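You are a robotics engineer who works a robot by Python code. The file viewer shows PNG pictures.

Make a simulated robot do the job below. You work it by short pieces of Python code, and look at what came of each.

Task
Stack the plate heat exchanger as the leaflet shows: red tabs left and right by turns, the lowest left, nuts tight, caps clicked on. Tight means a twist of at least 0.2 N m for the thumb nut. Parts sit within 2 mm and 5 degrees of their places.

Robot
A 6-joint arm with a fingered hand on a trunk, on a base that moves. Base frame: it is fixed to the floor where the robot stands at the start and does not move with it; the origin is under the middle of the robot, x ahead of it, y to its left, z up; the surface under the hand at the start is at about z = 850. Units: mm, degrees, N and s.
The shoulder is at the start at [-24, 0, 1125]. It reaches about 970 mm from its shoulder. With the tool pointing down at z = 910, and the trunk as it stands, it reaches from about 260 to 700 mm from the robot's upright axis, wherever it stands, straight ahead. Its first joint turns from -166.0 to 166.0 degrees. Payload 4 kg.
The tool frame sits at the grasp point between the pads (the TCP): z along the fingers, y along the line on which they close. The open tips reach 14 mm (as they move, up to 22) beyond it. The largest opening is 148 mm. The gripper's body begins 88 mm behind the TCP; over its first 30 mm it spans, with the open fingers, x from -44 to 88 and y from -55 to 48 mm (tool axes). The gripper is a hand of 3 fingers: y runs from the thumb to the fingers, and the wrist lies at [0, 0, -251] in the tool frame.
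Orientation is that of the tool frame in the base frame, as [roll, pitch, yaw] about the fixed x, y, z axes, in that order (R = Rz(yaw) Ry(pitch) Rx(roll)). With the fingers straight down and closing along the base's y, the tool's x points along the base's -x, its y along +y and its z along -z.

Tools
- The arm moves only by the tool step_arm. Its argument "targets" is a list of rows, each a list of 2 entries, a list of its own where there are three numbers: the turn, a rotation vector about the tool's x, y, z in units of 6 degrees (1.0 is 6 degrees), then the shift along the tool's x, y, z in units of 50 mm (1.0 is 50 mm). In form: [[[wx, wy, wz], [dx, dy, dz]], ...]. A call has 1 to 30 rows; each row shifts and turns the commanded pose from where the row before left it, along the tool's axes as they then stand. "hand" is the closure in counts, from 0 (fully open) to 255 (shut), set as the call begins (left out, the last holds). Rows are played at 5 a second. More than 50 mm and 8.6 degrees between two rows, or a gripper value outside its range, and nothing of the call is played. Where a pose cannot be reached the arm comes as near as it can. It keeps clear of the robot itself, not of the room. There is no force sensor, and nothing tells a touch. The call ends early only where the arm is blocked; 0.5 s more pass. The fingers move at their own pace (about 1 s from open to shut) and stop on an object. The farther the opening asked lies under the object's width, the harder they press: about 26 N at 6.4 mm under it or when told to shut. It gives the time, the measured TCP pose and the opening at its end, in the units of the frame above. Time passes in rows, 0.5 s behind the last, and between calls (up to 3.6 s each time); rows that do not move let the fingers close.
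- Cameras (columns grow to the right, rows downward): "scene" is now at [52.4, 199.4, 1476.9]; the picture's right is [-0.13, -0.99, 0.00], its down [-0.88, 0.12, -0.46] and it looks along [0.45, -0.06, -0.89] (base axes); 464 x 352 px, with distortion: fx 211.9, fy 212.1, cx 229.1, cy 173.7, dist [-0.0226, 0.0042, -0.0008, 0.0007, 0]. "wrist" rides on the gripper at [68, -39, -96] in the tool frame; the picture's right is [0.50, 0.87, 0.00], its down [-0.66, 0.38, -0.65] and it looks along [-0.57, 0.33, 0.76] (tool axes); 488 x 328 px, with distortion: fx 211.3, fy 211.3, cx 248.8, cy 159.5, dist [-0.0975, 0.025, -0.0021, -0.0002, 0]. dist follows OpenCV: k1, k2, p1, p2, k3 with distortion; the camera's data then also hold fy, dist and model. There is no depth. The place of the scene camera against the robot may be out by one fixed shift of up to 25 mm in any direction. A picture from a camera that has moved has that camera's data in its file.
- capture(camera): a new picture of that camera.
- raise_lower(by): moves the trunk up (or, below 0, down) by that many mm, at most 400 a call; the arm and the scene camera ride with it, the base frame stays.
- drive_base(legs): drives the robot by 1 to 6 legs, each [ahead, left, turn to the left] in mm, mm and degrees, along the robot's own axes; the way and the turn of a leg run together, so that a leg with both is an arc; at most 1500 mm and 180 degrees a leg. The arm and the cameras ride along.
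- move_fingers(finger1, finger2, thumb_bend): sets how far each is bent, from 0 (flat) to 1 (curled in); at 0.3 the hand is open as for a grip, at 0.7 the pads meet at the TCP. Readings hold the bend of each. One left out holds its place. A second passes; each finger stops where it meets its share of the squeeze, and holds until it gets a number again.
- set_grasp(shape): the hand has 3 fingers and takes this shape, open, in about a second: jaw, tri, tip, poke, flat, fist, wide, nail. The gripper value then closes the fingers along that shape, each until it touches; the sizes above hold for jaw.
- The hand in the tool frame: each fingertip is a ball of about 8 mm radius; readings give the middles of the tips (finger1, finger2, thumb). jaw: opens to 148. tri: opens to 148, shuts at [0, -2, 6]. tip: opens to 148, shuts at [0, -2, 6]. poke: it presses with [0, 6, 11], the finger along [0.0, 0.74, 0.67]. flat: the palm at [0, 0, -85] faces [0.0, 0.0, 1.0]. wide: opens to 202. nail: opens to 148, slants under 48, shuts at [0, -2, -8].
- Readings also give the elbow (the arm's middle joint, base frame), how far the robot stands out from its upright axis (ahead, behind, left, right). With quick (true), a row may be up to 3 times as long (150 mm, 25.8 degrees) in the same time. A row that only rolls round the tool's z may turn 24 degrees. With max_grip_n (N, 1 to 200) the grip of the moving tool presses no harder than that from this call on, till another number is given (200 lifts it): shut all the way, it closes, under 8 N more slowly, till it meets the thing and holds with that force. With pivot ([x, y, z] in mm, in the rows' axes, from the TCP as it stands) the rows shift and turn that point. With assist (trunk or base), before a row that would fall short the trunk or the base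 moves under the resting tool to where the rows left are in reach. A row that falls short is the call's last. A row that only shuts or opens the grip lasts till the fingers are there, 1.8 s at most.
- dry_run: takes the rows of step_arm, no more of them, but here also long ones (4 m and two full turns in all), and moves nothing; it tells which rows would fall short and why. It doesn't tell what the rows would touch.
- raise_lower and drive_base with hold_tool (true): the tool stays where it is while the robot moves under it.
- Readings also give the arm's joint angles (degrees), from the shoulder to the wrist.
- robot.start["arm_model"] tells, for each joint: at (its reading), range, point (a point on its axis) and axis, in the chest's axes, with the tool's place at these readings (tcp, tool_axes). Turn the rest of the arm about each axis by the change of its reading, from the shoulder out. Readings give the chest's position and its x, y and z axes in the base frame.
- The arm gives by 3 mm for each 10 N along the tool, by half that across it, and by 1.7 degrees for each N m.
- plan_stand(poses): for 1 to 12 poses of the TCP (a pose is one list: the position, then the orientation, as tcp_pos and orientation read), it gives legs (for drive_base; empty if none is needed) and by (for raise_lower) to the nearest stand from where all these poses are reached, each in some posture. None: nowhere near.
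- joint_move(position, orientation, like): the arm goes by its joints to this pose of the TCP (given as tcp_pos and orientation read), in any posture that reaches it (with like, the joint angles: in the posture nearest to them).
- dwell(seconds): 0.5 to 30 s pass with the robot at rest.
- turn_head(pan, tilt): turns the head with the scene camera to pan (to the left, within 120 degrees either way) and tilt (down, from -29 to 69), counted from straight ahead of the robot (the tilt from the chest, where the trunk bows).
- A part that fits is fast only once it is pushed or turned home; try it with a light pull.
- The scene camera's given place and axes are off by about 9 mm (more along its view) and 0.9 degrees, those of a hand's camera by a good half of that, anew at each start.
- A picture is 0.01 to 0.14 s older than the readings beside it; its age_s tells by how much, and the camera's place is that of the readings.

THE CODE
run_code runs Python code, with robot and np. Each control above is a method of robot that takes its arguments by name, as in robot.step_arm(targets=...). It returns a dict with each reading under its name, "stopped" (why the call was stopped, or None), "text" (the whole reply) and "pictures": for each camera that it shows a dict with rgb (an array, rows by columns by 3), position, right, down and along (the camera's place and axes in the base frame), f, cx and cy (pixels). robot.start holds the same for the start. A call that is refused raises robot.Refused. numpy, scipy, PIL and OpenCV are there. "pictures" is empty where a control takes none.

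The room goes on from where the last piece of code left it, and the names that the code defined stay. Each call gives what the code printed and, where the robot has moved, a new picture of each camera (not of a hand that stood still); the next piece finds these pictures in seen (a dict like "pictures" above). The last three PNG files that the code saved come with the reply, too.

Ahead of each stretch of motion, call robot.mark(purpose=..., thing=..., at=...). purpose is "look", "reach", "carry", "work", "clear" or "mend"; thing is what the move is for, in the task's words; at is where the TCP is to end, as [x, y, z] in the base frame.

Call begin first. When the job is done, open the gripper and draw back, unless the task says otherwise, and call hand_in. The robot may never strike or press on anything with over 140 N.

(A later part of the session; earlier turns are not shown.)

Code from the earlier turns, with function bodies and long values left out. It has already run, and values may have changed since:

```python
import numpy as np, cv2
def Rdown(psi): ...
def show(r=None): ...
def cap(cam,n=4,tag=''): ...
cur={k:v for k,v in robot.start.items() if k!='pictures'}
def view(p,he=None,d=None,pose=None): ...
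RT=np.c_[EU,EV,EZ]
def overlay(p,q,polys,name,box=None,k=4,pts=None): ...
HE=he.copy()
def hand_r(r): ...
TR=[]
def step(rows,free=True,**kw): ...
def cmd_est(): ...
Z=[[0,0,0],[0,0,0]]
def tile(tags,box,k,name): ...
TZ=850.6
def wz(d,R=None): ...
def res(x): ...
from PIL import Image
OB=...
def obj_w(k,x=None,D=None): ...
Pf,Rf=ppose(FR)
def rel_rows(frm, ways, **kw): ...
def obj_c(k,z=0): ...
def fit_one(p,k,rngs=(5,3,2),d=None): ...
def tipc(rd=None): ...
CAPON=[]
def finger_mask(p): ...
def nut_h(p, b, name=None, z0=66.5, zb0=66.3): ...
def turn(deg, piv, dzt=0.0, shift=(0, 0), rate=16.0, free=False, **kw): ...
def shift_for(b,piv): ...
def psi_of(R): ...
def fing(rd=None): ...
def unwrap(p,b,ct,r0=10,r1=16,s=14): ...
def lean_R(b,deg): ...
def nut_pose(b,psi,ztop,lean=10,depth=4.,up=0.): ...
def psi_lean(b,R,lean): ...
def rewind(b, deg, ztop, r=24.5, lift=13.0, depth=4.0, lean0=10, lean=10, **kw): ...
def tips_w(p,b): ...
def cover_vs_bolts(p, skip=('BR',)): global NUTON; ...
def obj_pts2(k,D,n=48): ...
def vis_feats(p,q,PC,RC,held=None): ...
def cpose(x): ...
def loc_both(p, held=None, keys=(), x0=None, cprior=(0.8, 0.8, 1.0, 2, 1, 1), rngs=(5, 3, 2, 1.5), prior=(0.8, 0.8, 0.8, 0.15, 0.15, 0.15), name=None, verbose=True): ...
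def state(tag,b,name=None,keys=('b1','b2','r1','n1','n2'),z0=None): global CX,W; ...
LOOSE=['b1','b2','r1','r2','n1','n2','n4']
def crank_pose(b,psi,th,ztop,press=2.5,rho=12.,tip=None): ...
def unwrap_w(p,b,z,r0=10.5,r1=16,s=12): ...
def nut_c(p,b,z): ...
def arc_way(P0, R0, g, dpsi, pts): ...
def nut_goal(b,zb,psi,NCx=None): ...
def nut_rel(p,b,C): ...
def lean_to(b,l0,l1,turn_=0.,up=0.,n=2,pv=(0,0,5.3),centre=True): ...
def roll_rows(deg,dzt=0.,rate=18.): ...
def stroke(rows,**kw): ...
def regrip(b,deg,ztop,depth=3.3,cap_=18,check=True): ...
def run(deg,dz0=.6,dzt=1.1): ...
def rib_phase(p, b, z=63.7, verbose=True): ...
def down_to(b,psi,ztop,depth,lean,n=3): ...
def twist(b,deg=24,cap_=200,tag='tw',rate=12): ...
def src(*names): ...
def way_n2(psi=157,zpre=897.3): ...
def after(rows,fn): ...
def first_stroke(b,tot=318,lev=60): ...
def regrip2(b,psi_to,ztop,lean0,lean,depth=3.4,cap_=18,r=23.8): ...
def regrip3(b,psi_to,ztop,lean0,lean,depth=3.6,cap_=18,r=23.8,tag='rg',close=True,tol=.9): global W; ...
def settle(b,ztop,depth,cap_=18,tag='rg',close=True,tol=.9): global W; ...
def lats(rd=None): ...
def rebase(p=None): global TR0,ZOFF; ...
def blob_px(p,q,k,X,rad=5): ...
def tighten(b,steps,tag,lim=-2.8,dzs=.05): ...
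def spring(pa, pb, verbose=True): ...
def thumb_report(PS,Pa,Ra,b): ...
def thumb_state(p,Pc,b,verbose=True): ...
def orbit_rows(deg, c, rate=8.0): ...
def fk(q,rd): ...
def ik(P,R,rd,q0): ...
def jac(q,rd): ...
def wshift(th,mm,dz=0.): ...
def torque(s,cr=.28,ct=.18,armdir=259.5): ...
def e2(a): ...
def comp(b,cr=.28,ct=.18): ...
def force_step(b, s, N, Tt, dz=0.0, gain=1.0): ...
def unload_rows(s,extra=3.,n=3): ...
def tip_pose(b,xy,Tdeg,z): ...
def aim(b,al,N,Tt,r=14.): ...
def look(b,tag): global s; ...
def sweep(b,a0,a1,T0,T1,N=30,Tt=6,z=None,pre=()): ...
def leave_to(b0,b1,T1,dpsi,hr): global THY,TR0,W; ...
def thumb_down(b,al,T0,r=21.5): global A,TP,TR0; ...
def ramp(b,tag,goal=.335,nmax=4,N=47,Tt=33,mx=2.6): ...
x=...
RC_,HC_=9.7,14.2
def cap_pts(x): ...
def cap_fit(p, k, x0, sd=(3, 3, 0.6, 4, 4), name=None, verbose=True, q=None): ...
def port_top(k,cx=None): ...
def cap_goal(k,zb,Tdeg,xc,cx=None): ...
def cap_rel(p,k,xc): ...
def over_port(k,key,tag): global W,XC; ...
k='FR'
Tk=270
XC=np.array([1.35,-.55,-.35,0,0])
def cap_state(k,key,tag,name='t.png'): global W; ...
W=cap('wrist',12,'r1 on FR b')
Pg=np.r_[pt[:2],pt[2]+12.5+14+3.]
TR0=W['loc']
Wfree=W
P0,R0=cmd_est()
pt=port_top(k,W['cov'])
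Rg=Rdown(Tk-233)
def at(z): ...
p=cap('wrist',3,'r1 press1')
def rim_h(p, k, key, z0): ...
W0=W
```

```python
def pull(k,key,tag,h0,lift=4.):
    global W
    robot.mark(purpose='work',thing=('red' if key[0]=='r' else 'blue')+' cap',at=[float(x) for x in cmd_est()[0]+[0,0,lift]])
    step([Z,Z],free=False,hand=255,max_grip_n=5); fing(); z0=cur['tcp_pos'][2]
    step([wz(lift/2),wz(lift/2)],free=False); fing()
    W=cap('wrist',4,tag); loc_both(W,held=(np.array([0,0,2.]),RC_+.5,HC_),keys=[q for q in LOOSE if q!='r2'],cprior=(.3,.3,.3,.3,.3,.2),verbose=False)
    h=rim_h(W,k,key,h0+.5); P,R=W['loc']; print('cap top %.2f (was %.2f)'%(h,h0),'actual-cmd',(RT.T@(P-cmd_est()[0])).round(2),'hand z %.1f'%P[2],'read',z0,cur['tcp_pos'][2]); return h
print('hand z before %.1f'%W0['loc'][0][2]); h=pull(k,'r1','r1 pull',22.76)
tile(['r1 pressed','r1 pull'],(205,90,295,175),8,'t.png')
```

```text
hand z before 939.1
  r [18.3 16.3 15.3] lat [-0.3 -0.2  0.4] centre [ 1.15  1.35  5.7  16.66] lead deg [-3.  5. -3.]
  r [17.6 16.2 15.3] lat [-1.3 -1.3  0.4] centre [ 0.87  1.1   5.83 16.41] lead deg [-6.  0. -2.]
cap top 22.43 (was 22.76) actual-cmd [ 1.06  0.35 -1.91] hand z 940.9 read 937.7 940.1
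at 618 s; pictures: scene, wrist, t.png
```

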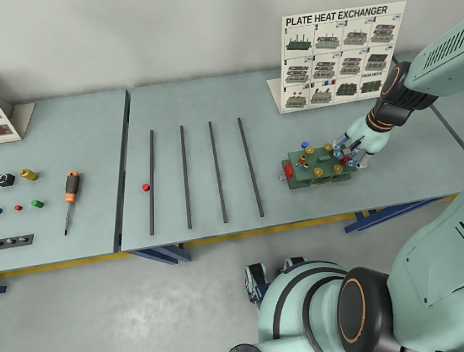

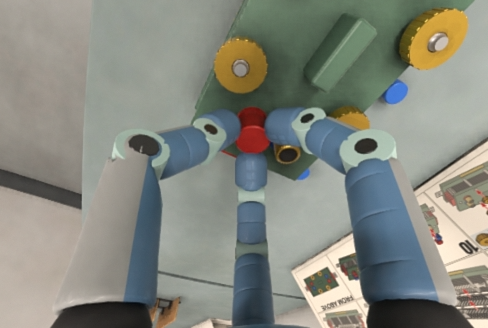

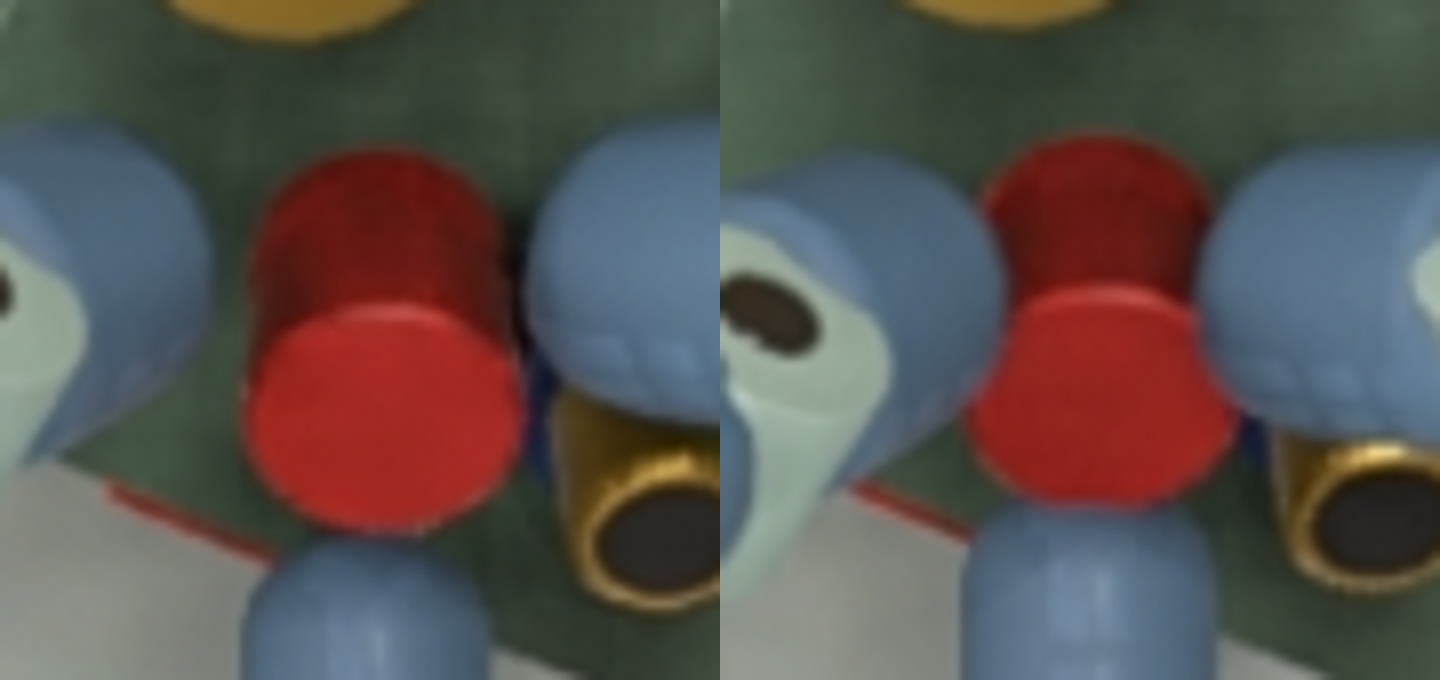

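```python
def to_cap(key,dpsi,Tg,hr=23.5,zc=961.,off=(0,0),step_=42.):
    global W,TR0,x
    P0,R0=cmd_est(); gn=obj_c(key)+RT@[off[0],off[1],0]; g=(np.r_[gn[:2],897.5],Rdown(Tg-233)); L=np.linalg.norm((g[0]-P0)[:2])
    pre=[(P0+[0,0,1],R0),(P0+[0,0,8],R0)]; n=max(6,int(np.ceil(abs(dpsi)/8.3)),int(np.ceil(L*1.5/48))+1); f=np.arange(1,n+1)/n; fm=np.clip(f*n/(n-.5),0,1); fm=fm*fm*(3-2*fm)
    zz=np.interp(f*n,[0,1,2,n-2,n-1,n],[952,zc-2,zc+2,zc,zc-6,zc-21])
    ways=pre+arc_way(P0,R0,g,dpsi,list(zip(fm,zz,f)))+[(np.r_[gn[:2],z],g[1]) for z in (919,904,897.5)]
    rows=rel_rows((P0,R0),ways); d=robot.dry_run(targets=(rows+[wz(-30,g[1])])[:30])['text']; print(len(rows),d[:110])
    if not d.startswith('every'): return False
    robot.mark(purpose='reach',thing=('red' if key[0]=='r' else 'blue')+' cap',at=[float(v) for v in np.r_[gn[:2],866.5]])
    step(rows,free=False,hand=hand_r(hr)); show(); fing()
    W=cap('wrist',4,'pre '+key); x,X=fit_one(W,key); overlay(W,view(W,HE),[obj_w(key,x)],'o.png',k=3,pts=X); return True
to_cap('b2',-80,190)
```

```text
15 every row is in reach
fingertips at the last pose, as now bent (base frame): [[592.0, -17.0, 861.0], [572.0, -
t 621.6 stopped None tcp [574.5, -22.8, 895.5] uvz [270.9 -10.7 895.5] ori [-179.9, 0.3, 47.0] w 30.2 jaw bend [0.62, 0.62, 0.62] 
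 tips [[19.7, 11.9, 6.3], [-18.7, 10.3, 5.7], [0.4, -22.4, 5.7]] 
 q [26.6, 31.5, 0.0, 103.8, 5.5, 38.4, 48.8] base [100.6, -98.8, 36.7] chest [56.7, -129.3, 1129.2]
  r [23.  21.3 22.4] lat [0.5 0.4 0.4] centre [ 0.97 -0.14  5.9  22.27] lead deg [ 3.  2. -1.]
b2 [269.98  -9.41] was [271.1 -10. ] n 34 bias 0.24
at 622 s; pictures: scene, wrist, o.png
```

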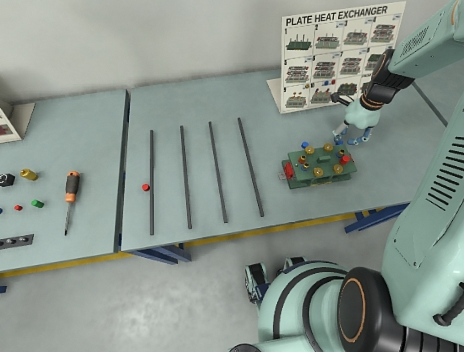

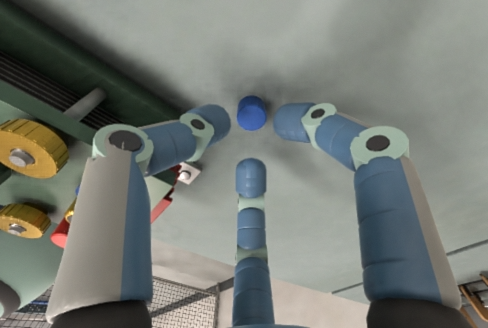

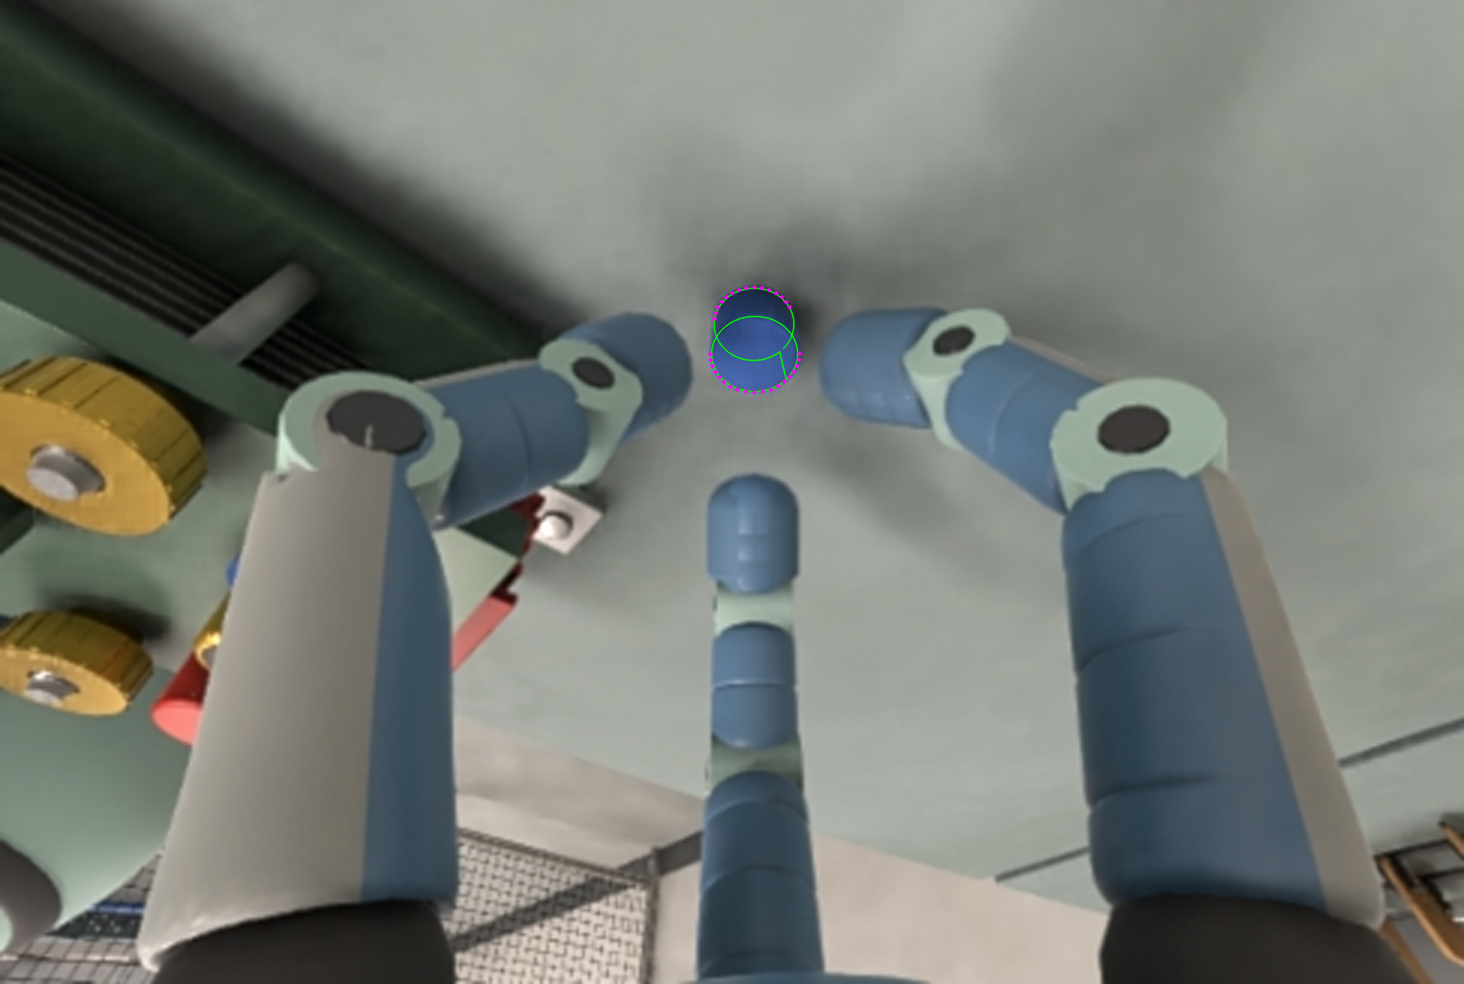

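```python
def grip_cap(key,Tg,z=866.8,off=(0,0),n=6):
    global W,TR0,XC
    OB[key]=list(x); gn=obj_c(key)+RT@[off[0],off[1],0]; Pm,Rm=W['tcp']; Rg=Rdown(Tg-233); TR.clear(); TR0=(Pm,Rm)
    step(rel_rows((Pm,Rm),[(np.r_[gn[:2],zz],Rg) for zz in (883,871,z)]))
    step([Z,Z],free=False,hand=255,max_grip_n=n); fing()
    W=cap('wrist',4,'grip '+key); view(W); zt=W['tcp'][0][2]-TZ-HC_-.8; print('tcp z %.1f'%W['tcp'][0][2],cur['tcp_pos'][2])
    XC=cap_fit(W,key,np.r_[tipc()[:2],zt,0,0],sd=(3,3,.25,4,4),name='t.png'); LOOSE.remove(key)
    return 13<tipc()[3]<19 and np.abs(XC[3:]).max()<6
RC_=9.85
if grip_cap('b2',190):
    k='BR'; Tk=210; g=cap_goal(k,3,Tk,XC); Pm,Rm=W['tcp']; TR.clear(); TR0=(Pm,Rm)
    pts=[(0,873,0),(0,890,0),(0,915,.05),(.04,938,.15),(.2,953,.35),(.45,959,.6),(.72,960,.85),(.92,958,1),(1,955,1),(1,g[0][2],1)]
    rows=rel_rows((Pm,Rm),arc_way(Pm,Rm,g,20,pts)); d=robot.dry_run(targets=rows)['text']; print(d[:60])
    if d.startswith('every'):
        robot.mark(purpose='carry',thing='blue cap',at=[float(v) for v in cap_goal(k,-8,Tk,XC)[0]])
        step(rows); show(); fing(); over_port(k,'b2','b2 over BR')
```

```text
r [15.  15.4 16.6] lat [-0.7  0.3 -0.4] centre [-0.28 -0.93  5.87 15.68] lead deg [-0. -3. -0.]
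tcp z 867.4 866.6
grip b2 cap top in tool [-0.45 -1.07  1.6  -1.94 -2.97] bottom [-1.19 -0.59 15.77] 27 0 12
every row is in reach
fingertips at the last pose, as now be
t 626.1 stopped None tcp [485.6, -19.2, 952.3] uvz [214.5 -79.5 952.3] ori [179.8, 0.1, 66.7] w 17.9 jaw bend [0.67, 0.66, 0.65] 
 tips [[13.0, 7.6, 6.6], [-13.5, 7.5, 5.4], [-0.4, -15.4, 4.9]] 
 q [24.2, 15.3, 0.0, 121.2, 4.9, 36.5, 31.7] base [100.6, -98.8, 36.7] chest [56.7, -129.3, 1129.2]
  r [15.1 15.4 15.4] lat [ 0.1  0.3 -0.4] centre [-0.22 -0.1   5.63 15.3 ] lead deg [ 0.  0. -1.]
b2 over BR cap top in tool [-0.38 -1.05  1.04 -0.8   0.45] bottom [-0.27 -0.85 15.24] 27 13 12
b2 over BR d [-0.28 -1.22  0.31 -0.02  0.01  0.03] cover [ 0.49 -0.5  49.72 -0.04  0.05  0.04] sd [0.34 0.27 0.34 0.36 0.25 0.18] top at bolts {'BR': 49.7, 'FL': 49.8, 'FR': 49.7, 'BL': 49.7} 24 24 []
cap rim from port mouth (u,v,z) [-0.7   1.32  3.32] tilt [0.7 0.8] top over cover 37.4
at 626 s; pictures: scene, wrist, t.png, o.png
```

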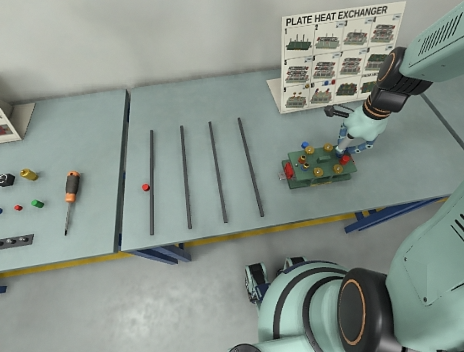

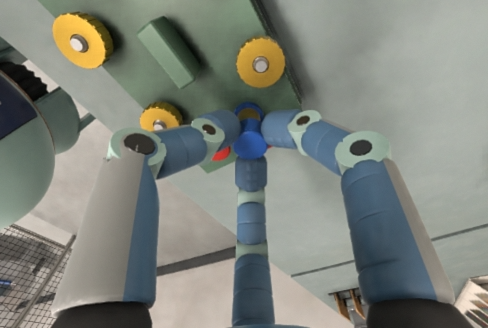

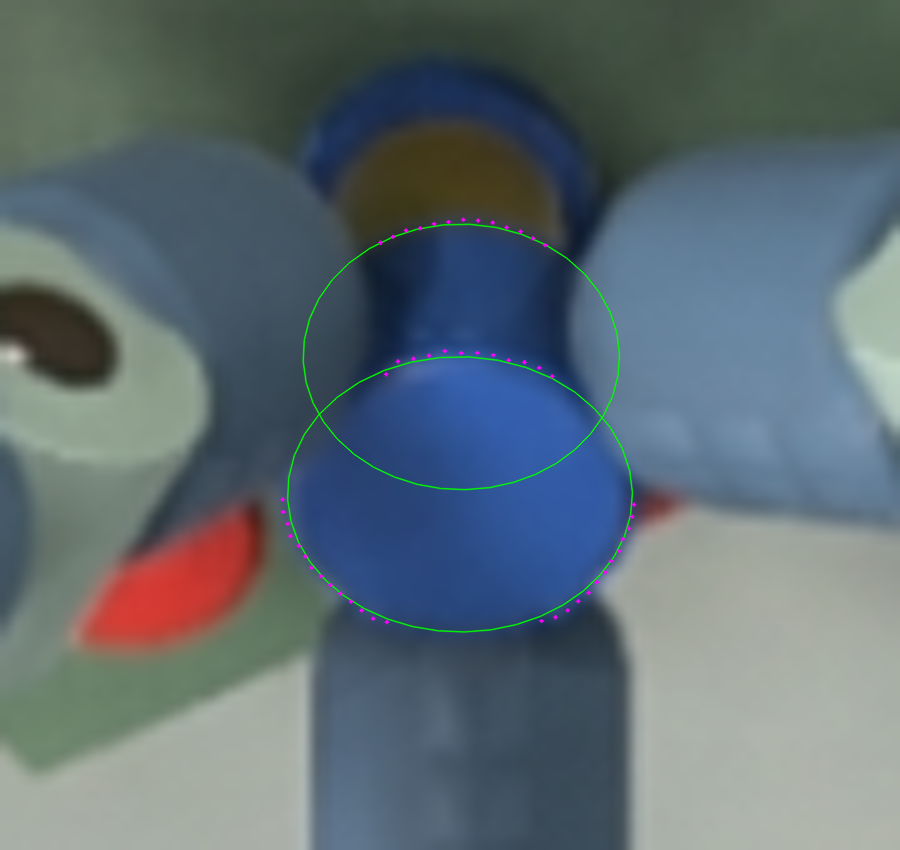

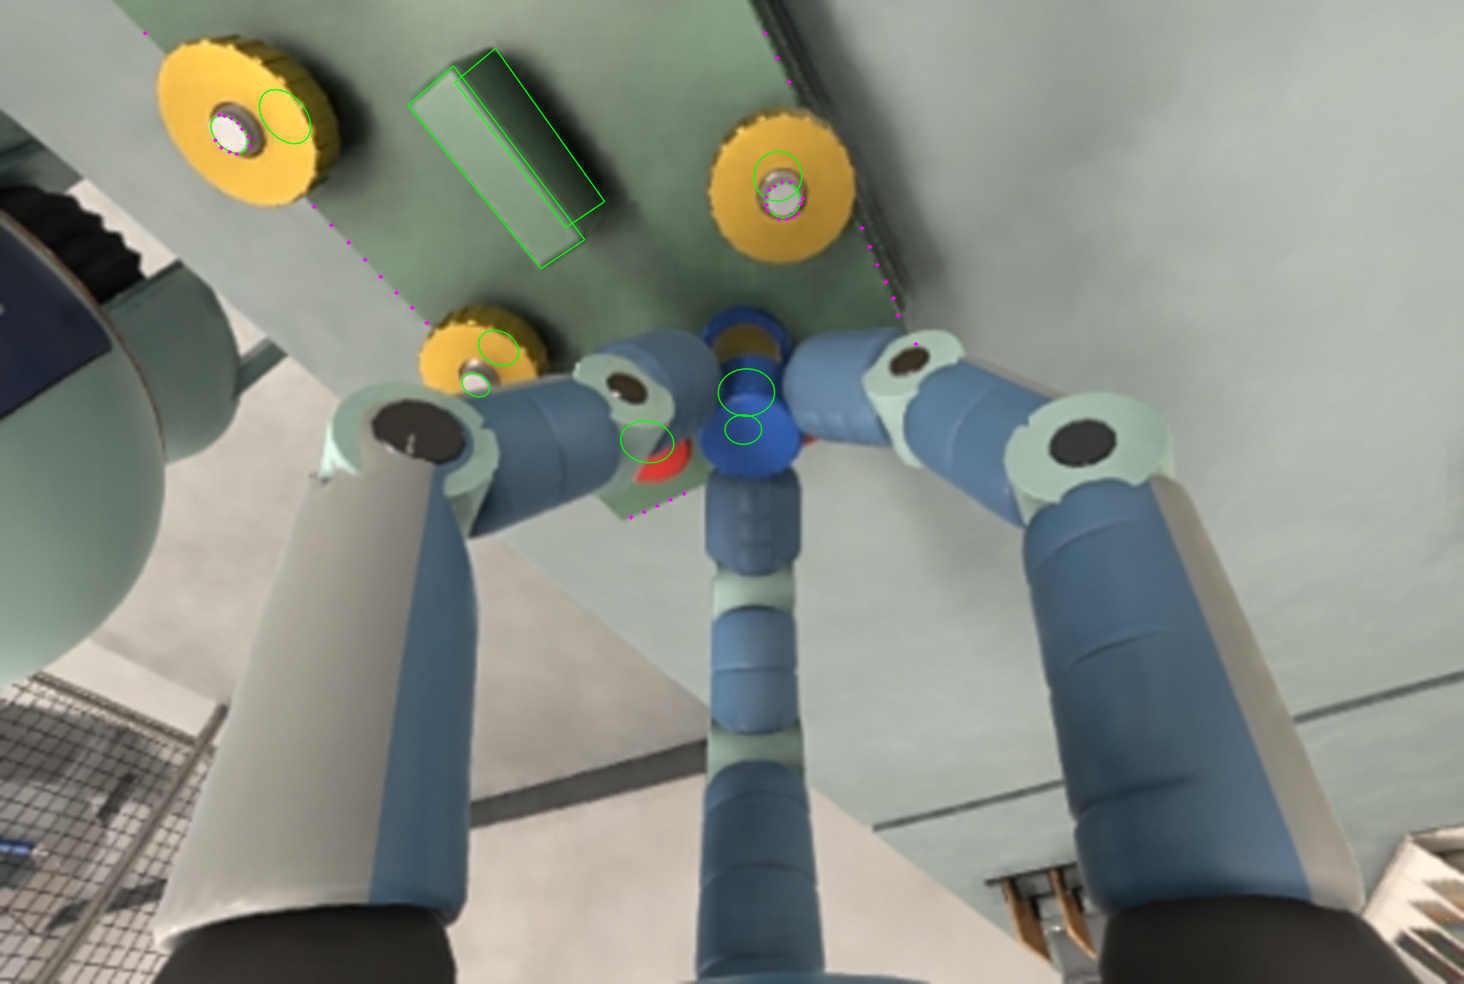

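```python
print(k,Tk,XC,W['loc'],W['cov'],CAPON,LOOSE)
print(rel_rows(W['loc'],[cap_goal(k,zb,Tk,XC,W['cov']) for zb in (2.5,0,-4,-7)]))
```

```text
BR 210 [-0.38208561 -1.04638091  1.04312523 -0.80307088  0.44551284] (array([484.23320778, -20.57243822, 952.39799853]), array([[ 0.39434169,  0.91896119,  0.00222945],
       [ 0.91896077, -0.39433287, -0.00356198],
       [-0.00239418,  0.00345341, -0.99999117]])) [ 0.49190193 -0.50406446 49.7205042  -0.04403967  0.05349     0.03612013] ['FR'] ['b1', 'r2']
[[[0.03293287155901962, 0.02292740944340146, -0.03745939275674199], [-0.03047078170972327, 0.00012591740764607095, 0.016424033657942004]], [[0.0, 0.0, 0.0], [0.0, 0.0, 0.05]], [[0.0, 0.0, 0.0], [0.0, 0.0, 0.08]], [[0.0, 0.0, 0.0], [0.0, 0.0, 0.06]]]
at 626 s; pictures: none, as the robot has not moved
```

```python
key='b2'; XC[2]=1.2
TR.clear(); TR0=W['loc']
gz=cap_goal(k,-7,Tk,XC,W['cov'])
robot.mark(purpose='carry',thing='blue cap',at=[float(v) for v in gz[0]])
step(rel_rows(W['loc'],[cap_goal(k,zb,Tk,XC,W['cov']) for zb in (2.5,0,-4,-7)]),free=False); show(); fing()
CAPON.append('BR')
h=cap_state(k,key,'b2 on BR')
```

```text
t 627.4 stopped None tcp [482.3, -22.7, 942.9] uvz [215.3 -84.3 942.9] ori [-180.0, -0.1, 67.1] w 17.3 jaw bend [0.66, 0.66, 0.65] 
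 tips [[13.3, 7.2, 5.5], [-14.8, 8.0, 6.9], [-0.4, -15.4, 4.9]] 
 q [24.7, 16.3, 0.0, 121.7, 5.7, 35.2, 30.1] base [100.6, -98.8, 36.7] chest [56.7, -129.1, 1129.2]
  r [15.1 16.8 15.4] lat [-0.4  0.5 -0.4] centre [-0.96  0.39  5.77 15.8 ] lead deg [-4.  1.  2.]
b2 on BR cap top over cover 29.07 off axis [-0.03 -0.15] in tool [ 0.78 -1.29 -0.    0.69  2.15] | actual-cmd [ 0.95 -0.94  0.63] read z 942.9
at 627 s; pictures: scene, wrist, t.png
```

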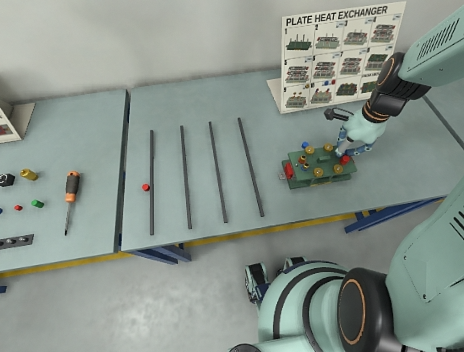

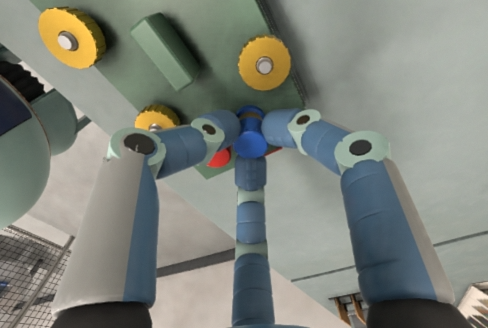

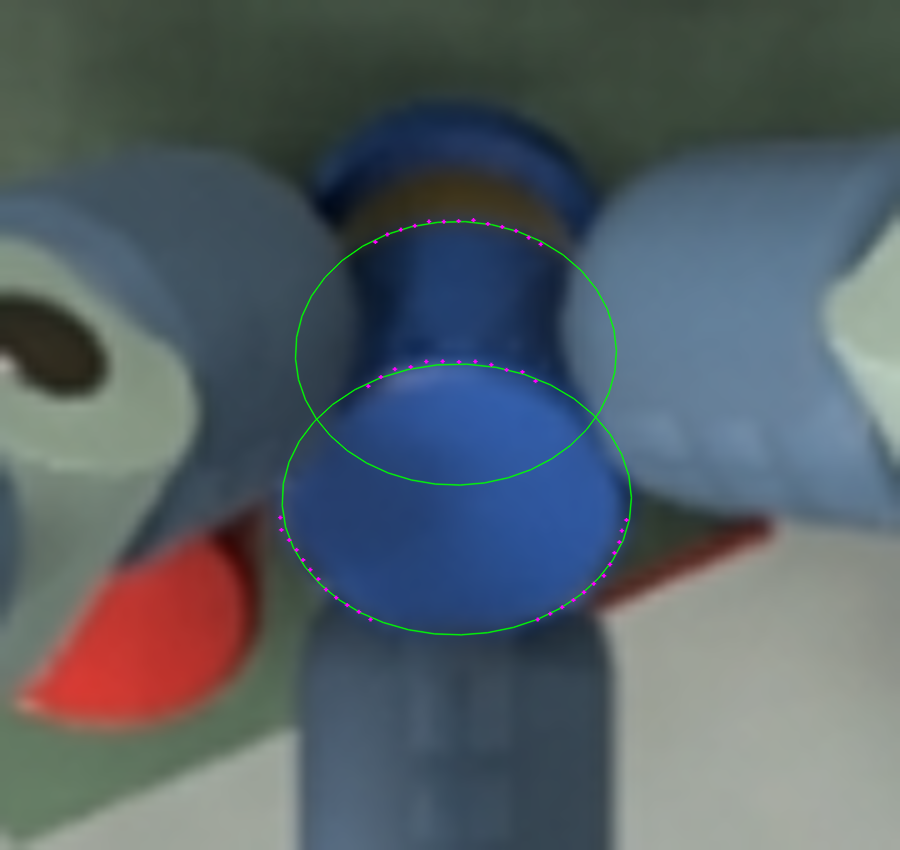

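```python
pt=port_top(k,W['cov']); Rg=Rdown(Tk-233)
at=lambda z:(np.r_[pt[:2],z],Rg)
TR.clear(); TR0=W['loc']
robot.mark(purpose='clear',thing='blue cap',at=[float(v) for v in at(956)[0]])
step([Z]+rel_rows(W['loc'],[at(W['loc'][0][2]+.5),at(949),at(956)]),free=False,hand=hand_r(22),max_grip_n=200); show(); fing()
W=cap('wrist',4,'b2 released'); loc_both(W,held=(np.array([0,0,19.]),RC_+.5,HC_),keys=['b1'],cprior=(.3,.3,.3,.3,.3,.2),verbose=False)
print(W['loc'][0], W['cov']); h=rim_h(W,k,key,24); print(h); view(W)
```

```text
t 629.3 stopped None tcp [483.0, -20.9, 956.5] uvz [214.3 -82.6 956.5] ori [-180.0, -0.1, 67.1] w 27.9 jaw bend [0.63, 0.63, 0.62] 
 tips [[17.6, 10.7, 6.0], [-18.2, 10.1, 6.3], [-0.5, -21.7, 5.3]] 
 q [24.6, 14.7, 0.0, 121.3, 5.4, 37.1, 30.6] base [100.5, -98.8, 36.7] chest [56.7, -129.3, 1129.2]
  r [20.6 20.8 21.7] lat [ 0.5  0.4 -0.5] centre [-0.11 -0.66  5.87 21.04] lead deg [ 3. -1. -1.]
[483.12908648 -22.18797656 955.98635898] [ 0.56768719 -0.54296146 49.62460213 -0.01682647  0.00526141  0.04099174]
23.797697519409063
at 629 s; pictures: scene, wrist
```

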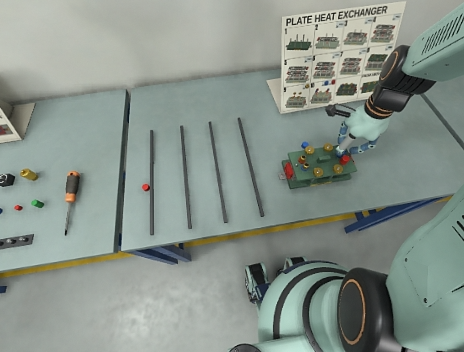

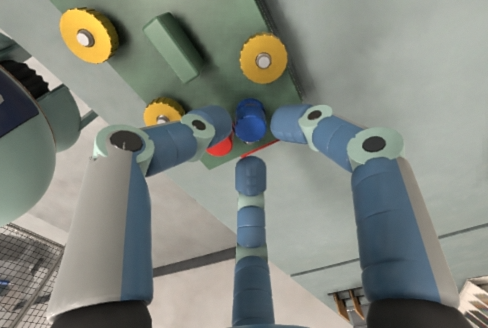

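```python
pt=port_top(k,W['cov']); TR.clear(); TR0=W['loc']
robot.mark(purpose='work',thing='blue cap',at=[float(v) for v in at(938)[0]])
step(rel_rows(W['loc'],[at(z) for z in (956,955.5,952,947,942,938)]),free=False,hand=255,max_grip_n=200); show(); fing()
W=cap('wrist',4,'b2 pressed'); view(W)
step(rel_rows(at(938),[at(945),at(952.5)]),free=False); show()
step(rel_rows(at(952.5),[at(952.5),at(945),at(938.8)]),free=False,hand=hand_r(22)); show(); fing()
h0=cap_state(k,key,'b2 home?'); h0=rim_h(W,k,key,23); print(h0)
```

```text
t 630.8 stopped None tcp [483.6, -19.9, 951.7] uvz [213.9 -81.5 951.7] ori [179.6, -0.3, 66.7] w 0.1 jaw bend [0.7, 0.7, 0.7] 
 tips [[6.2, 2.4, 6.0], [-5.9, 2.3, 6.2], [0.5, -9.4, 6.3]] 
 q [24.4, 15.5, 0.0, 121.4, 5.5, 35.9, 31.1] base [100.6, -98.8, 36.7] chest [55.9, -128.7, 1129.2]
  r [6.6 6.3 9.4] lat [-1.   1.   0.5] centre [ 0.19 -1.97  6.17  7.44] lead deg [ 6. -5.  2.]
t 631.7 stopped None tcp [480.6, -19.9, 953.5] uvz [212.1 -83.9 953.5] ori [-179.8, 0.1, 66.6] w 0.1 jaw bend [0.7, 0.7, 0.7] 
 tips [[6.2, 2.4, 6.0], [-5.9, 2.3, 6.2], [0.1, -8.2, 6.3]] 
 q [24.3, 15.0, 0.0, 121.4, 5.2, 36.9, 31.5] base [100.5, -98.8, 36.7] chest [55.8, -130.0, 1128.5]
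t 633.3 stopped None tcp [480.9, -19.7, 938.5] uvz [212.1 -83.6 938.5] ori [-179.8, 0.2, 66.6] w 26.3 jaw bend [0.63, 0.63, 0.63] 
 tips [[17.8, 9.9, 6.0], [-18.3, 10.3, 6.1], [0.0, -21.2, 6.0]] 
 q [24.2, 16.7, 0.0, 121.8, 5.4, 34.9, 31.4] base [100.6, -98.8, 36.7] chest [56.0, -130.0, 1128.6]
  r [20.4 21.  21.2] lat [-0.3  0.2  0. ] centre [-0.37 -0.35  6.03 20.86] lead deg [-1. -1.  1.]
b2 home? cap top over cover 21.91 off axis [-0.12  0.03] in tool [-0.35  1.6   3.73 -0.43 -0.97] | actual-cmd [-1.65 -0.72  0.68] read z 938.5
21.883582556014524
at 633 s; pictures: scene, wrist, t.png
```

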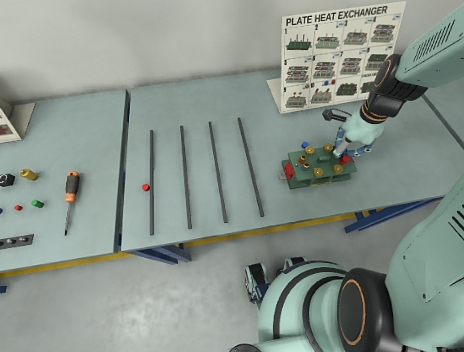

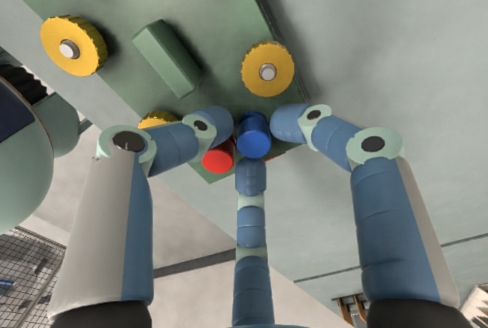

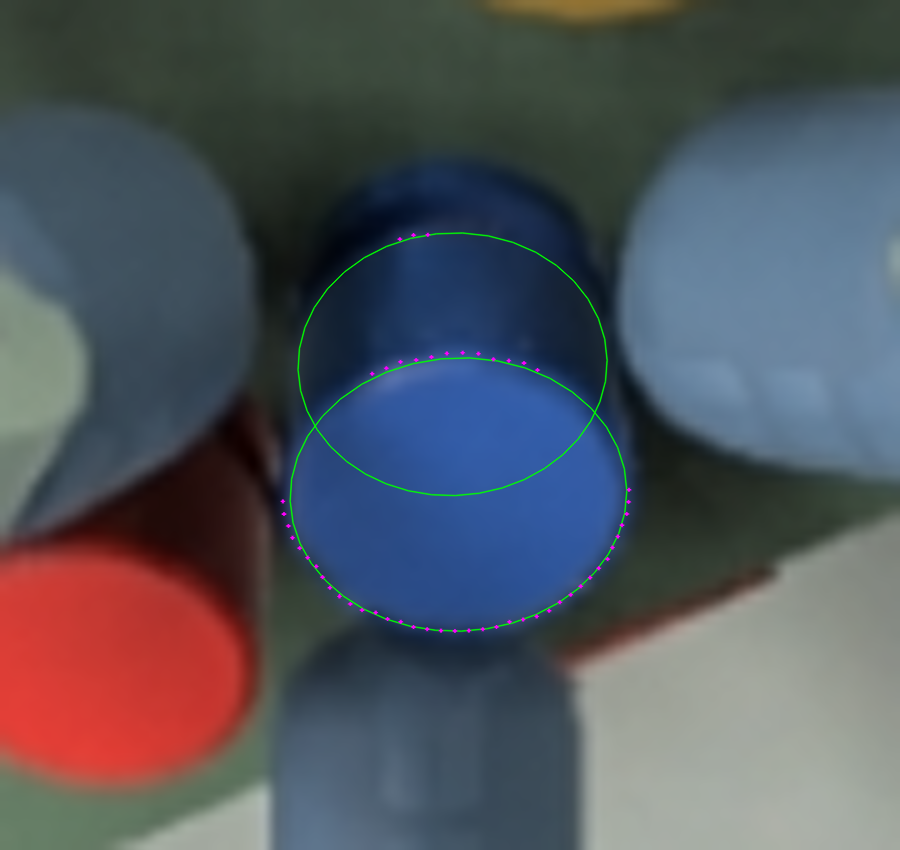

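```python
h=pull(k,key,'b2 pull',h0); view(W)
```

```text
r [10.6 12.6 11.5] lat [-0.4 -0.4  0. ] centre [-1.11  0.06  3.83 11.61] lead deg [-5. -4.  5.]
  r [ 7.2 12.2 10.5] lat [-0.7 -0.2  0.2] centre [-2.99 -0.72  3.3  10.28] lead deg [ -9. -13.  18.]
cap top 23.73 (was 21.88) actual-cmd [-1.03 -0.89  1.76] hand z 944.6 read 943.6 945.2
at 636 s; pictures: scene, wrist
```

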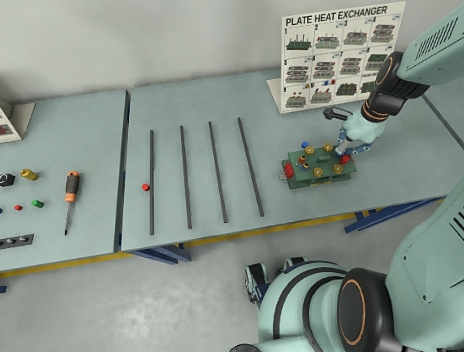

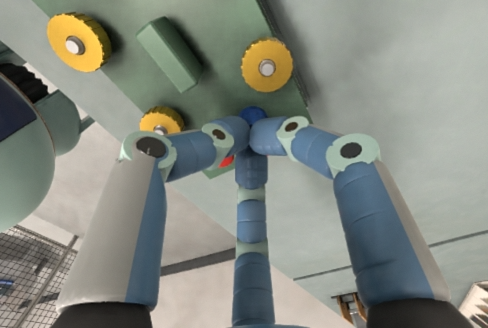

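```python
import cv2
from PIL import Image
im=W['rgb'] if 'rgb' in W else None
Image.fromarray(cv2.resize(np.asarray(im)[80:200,190:310],None,fx=7,fy=7,interpolation=cv2.INTER_CUBIC)).save('t.png')
print(cur); print(cmd_est()); print(W['loc'][0],pt, Pf[2]+W['cov'][2])
```

```text
{'stopped': None, 'text': "time_s: 635.7\ntcp_pos: [481.4, -20.7, 945.2]\norientation: [-179.9, 0.2, 66.6]\ngripper_width: 12.5\nshape: jaw\nbend: [0.72, 0.69, 0.67]\nfingertips: [[6.6, 3.0, 1.9], [-10.5, 6.3, 4.1], [0.2, -10.5, 3.9]]\njoint angles: [24.3, 16.1, 0.0, 121.6, 5.2, 35.6, 31.5]\nelbow: [252.8, -57.3, 1456.0]\njoints allow a turn about the tool's z of: [140.0, -200.0]\ntrunk travel left (down, up): [-275.0, 42.0]\nrobot x, y, heading: [100.5, -98.8, 36.7]\nstands out: [415.0, 278.0, 342.0, 260.0]\nchest position: [55.4, -130.4, 1128.5]\nchest axes: [[0.7973, 0.5891, -0.1317], [-0.5942, 0.8043, 0.0001], [0.106, 0.0782, 0.9913]]\nhead pan, tilt: [-7.6, 62.7]", 'time_s': 635.7, 'tcp_pos': [481.4, -20.7, 945.2], 'orientation': [-179.9, 0.2, 66.6], 'gripper_width': 12.5, 'shape': 'jaw', 'bend': [0.72, 0.69, 0.67], 'fingertips': [[6.6, 3.0, 1.9], [-10.5, 6.3, 4.1], [0.2, -10.5, 3.9]], 'joint angles': [24.3, 16.1, 0.0, 121.6, 5.2, 35.6, 31.5], 'elbow': [252.8, -57.3, 1456.0], "joints allow a turn about the tool's z of": [140.0, -200.0], 'trunk travel left (down, up)': [-275.0, 42.0], 'robot x, y, heading': [100.5, -98.8, 36.7], 'stands out': [415.0, 278.0, 342.0, 260.0], 'chest position': [55.4, -130.4, 1128.5], 'chest axes': [[0.7973, 0.5891, -0.1317], [-0.5942, 0.8043, 0.0001], [0.106, 0.0782, 0.9913]], 'head pan, tilt': [-7.6, 62.7]}
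(array([482.7547455 , -21.96916869, 942.8       ]), array([[ 0.39073113,  0.92050485, -0.        ],
       [ 0.92050485, -0.39073113, -0.        ],
       [-0.        ,  0.        , -1.        ]]))
[481.419398   -21.67957789 944.56376256] [482.7547455  -21.96916869 933.79996806] 913.8372261420349
at 636 s; pictures: t.png
```

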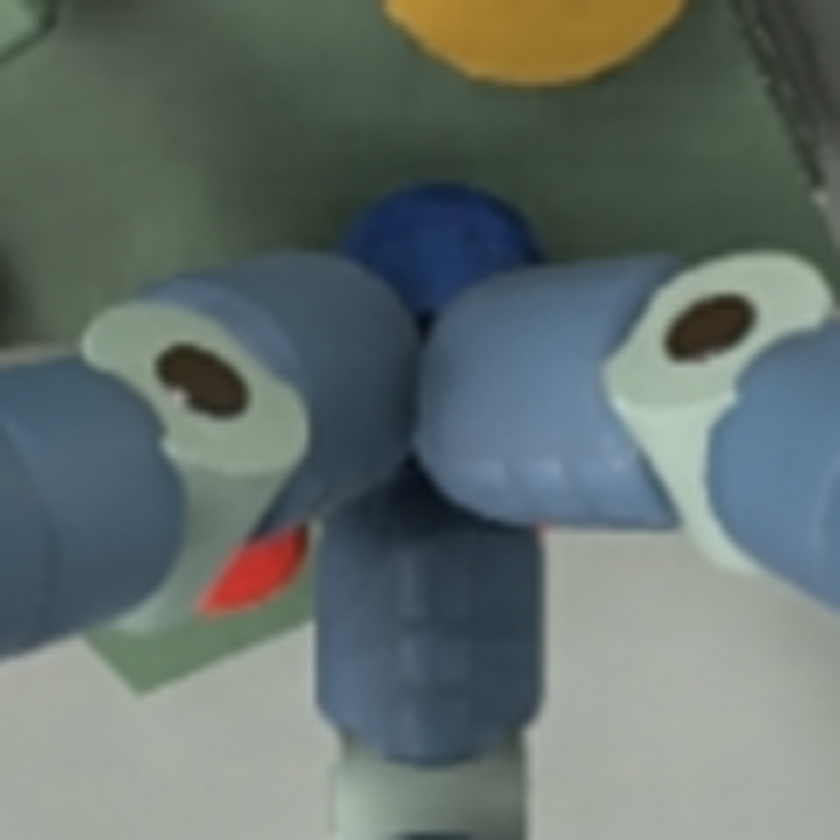

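```python
P0,R0=cmd_est(); dxy=RT@[1.3,.8,0]
g=(np.r_[pt[:2],934.6]+dxy,Rg)
robot.mark(purpose='mend',thing='blue cap',at=[float(v) for v in g[0]])
step(rel_rows((P0,R0),[(P0+[0,0,1.5],R0),(P0+[0,0,1.5]+dxy,R0),(g[0]+[0,0,4],Rg),g]),free=False,hand=hand_r(21),max_grip_n=5); show(); fing()
h0=cap_state(k,key,'b2 home?'); h0=rim_h(W,k,key,22.5); print(h0)
```

```text
t 637.0 stopped None tcp [481.2, -21.4, 941.0] uvz [213.6 -84.4 941. ] ori [179.9, -0.2, 66.6] w 26.5 jaw bend [0.69, 0.63, 0.63] 
 tips [[12.4, 6.2, 0.7], [-18.3, 9.4, 5.5], [0.8, -20.0, 5.9]] 
 q [24.6, 16.5, 0.0, 121.9, 5.7, 34.6, 30.8] base [100.5, -98.8, 36.7] chest [56.1, -129.6, 1129.2]
  r [13.8 20.5 20. ] lat [-0.8  1.   0.8] centre [-3.99 -2.21  4.03 18.42] lead deg [-3. -9. 15.]
b2 home? cap top over cover 21.29 off axis [0.09 0.17] in tool [ 1.61  0.95  5.6  -3.45 -1.63] | actual-cmd [-1.22 -2.41  6.08] read z 941.0
21.624610201147533
at 637 s; pictures: scene, wrist, t.png
```

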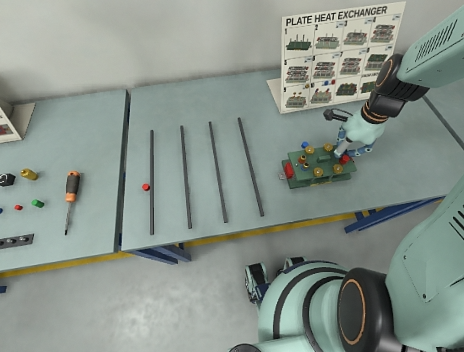

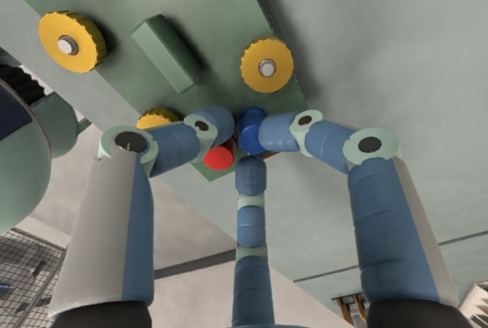

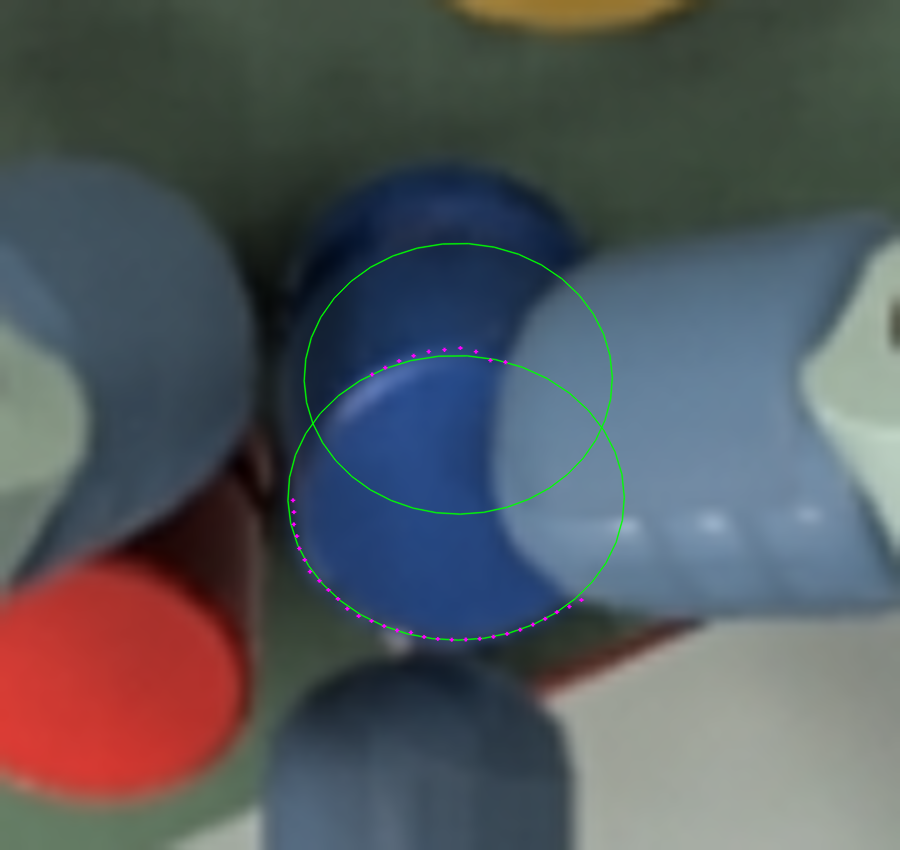

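```python
P0,R0=cmd_est()
robot.mark(purpose='mend',thing='blue cap',at=[float(v) for v in g[0]])
step(rel_rows((P0,R0),[(P0+[0,0,8],R0),(P0+[0,0,13],R0),(P0+[0,0,13],R0),(P0+[0,0,6],R0),g]),free=False,hand=hand_r(23),max_grip_n=200); show(); fing()
h0=cap_state(k,key,'b2 home?'); h0=rim_h(W,k,key,22.5); print(h0)
```

```text
t 638.4 stopped None tcp [483.0, -21.6, 934.8] uvz [214.9 -83.  934.8] ori [-179.9, 0.2, 66.5] w 29.1 jaw bend [0.62, 0.62, 0.62] 
 tips [[20.1, 11.1, 6.2], [-19.6, 10.9, 6.3], [0.2, -22.3, 5.4]] 
 q [24.5, 17.2, 0.0, 121.8, 5.5, 34.4, 31.0] base [100.5, -98.8, 36.7] chest [56.6, -129.3, 1129.7]
  r [23.  22.4 22.3] lat [-0.4  0.4  0.2] centre [ 0.3   0.27  5.97 22.57] lead deg [-1.  2. -0.]
b2 home? cap top over cover 22.33 off axis [-0.23  0.1 ] in tool [ 1.23  0.27 -0.52  0.55 -1.44] | actual-cmd [-1.11 -1.93  0.96] read z 934.8
22.179050308201624
at 638 s; pictures: scene, wrist, t.png
```

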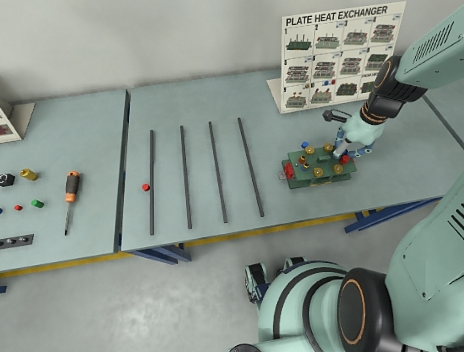

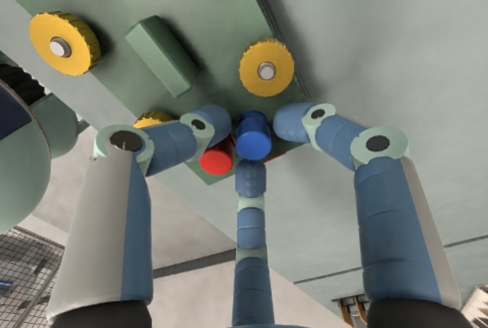

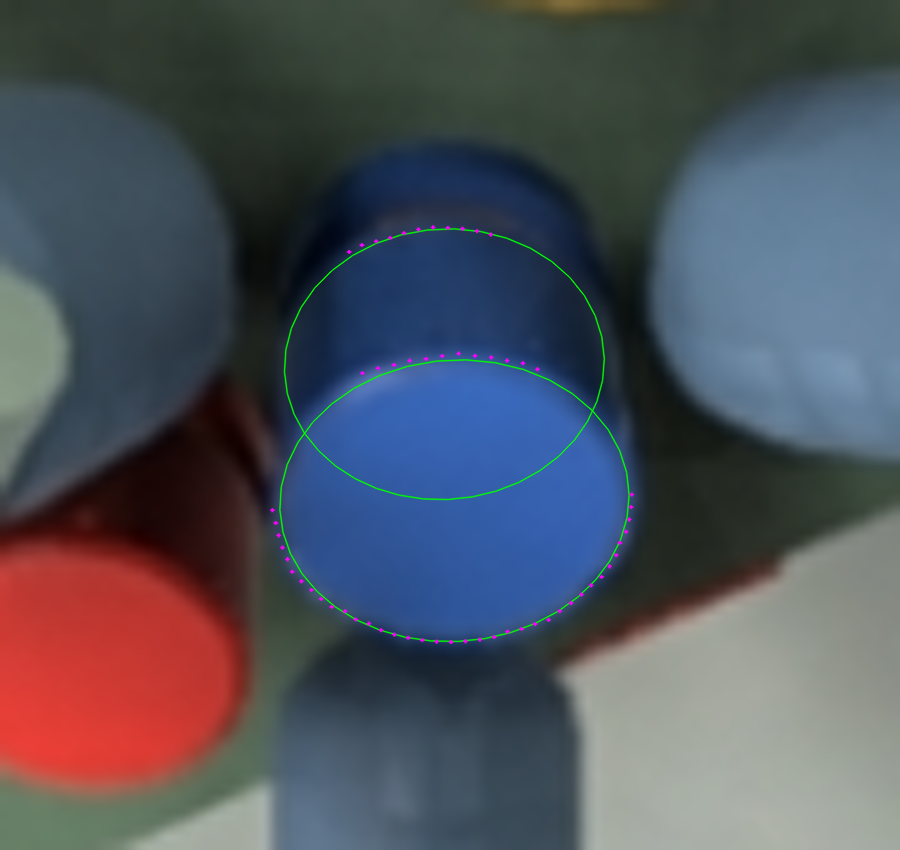

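```python
h=pull(k,key,'b2 pull',h0); view(W)
```

```text
r [15.5 14.2 14.1] lat [ 0.9 -0.2  0.3] centre [ 0.75  0.51  5.1  14.62] lead deg [ 3.  2. -2.]
  r [14.7 14.2 14.8] lat [ 1.4 -0.2  0.2] centre [ 0.34 -0.19  5.33 14.61] lead deg [ 7. -1. -1.]
cap top 25.61 (was 22.18) actual-cmd [-0.66 -1.02  2.11] hand z 940.7 read 935.2 941.8
at 641 s; pictures: scene, wrist
```

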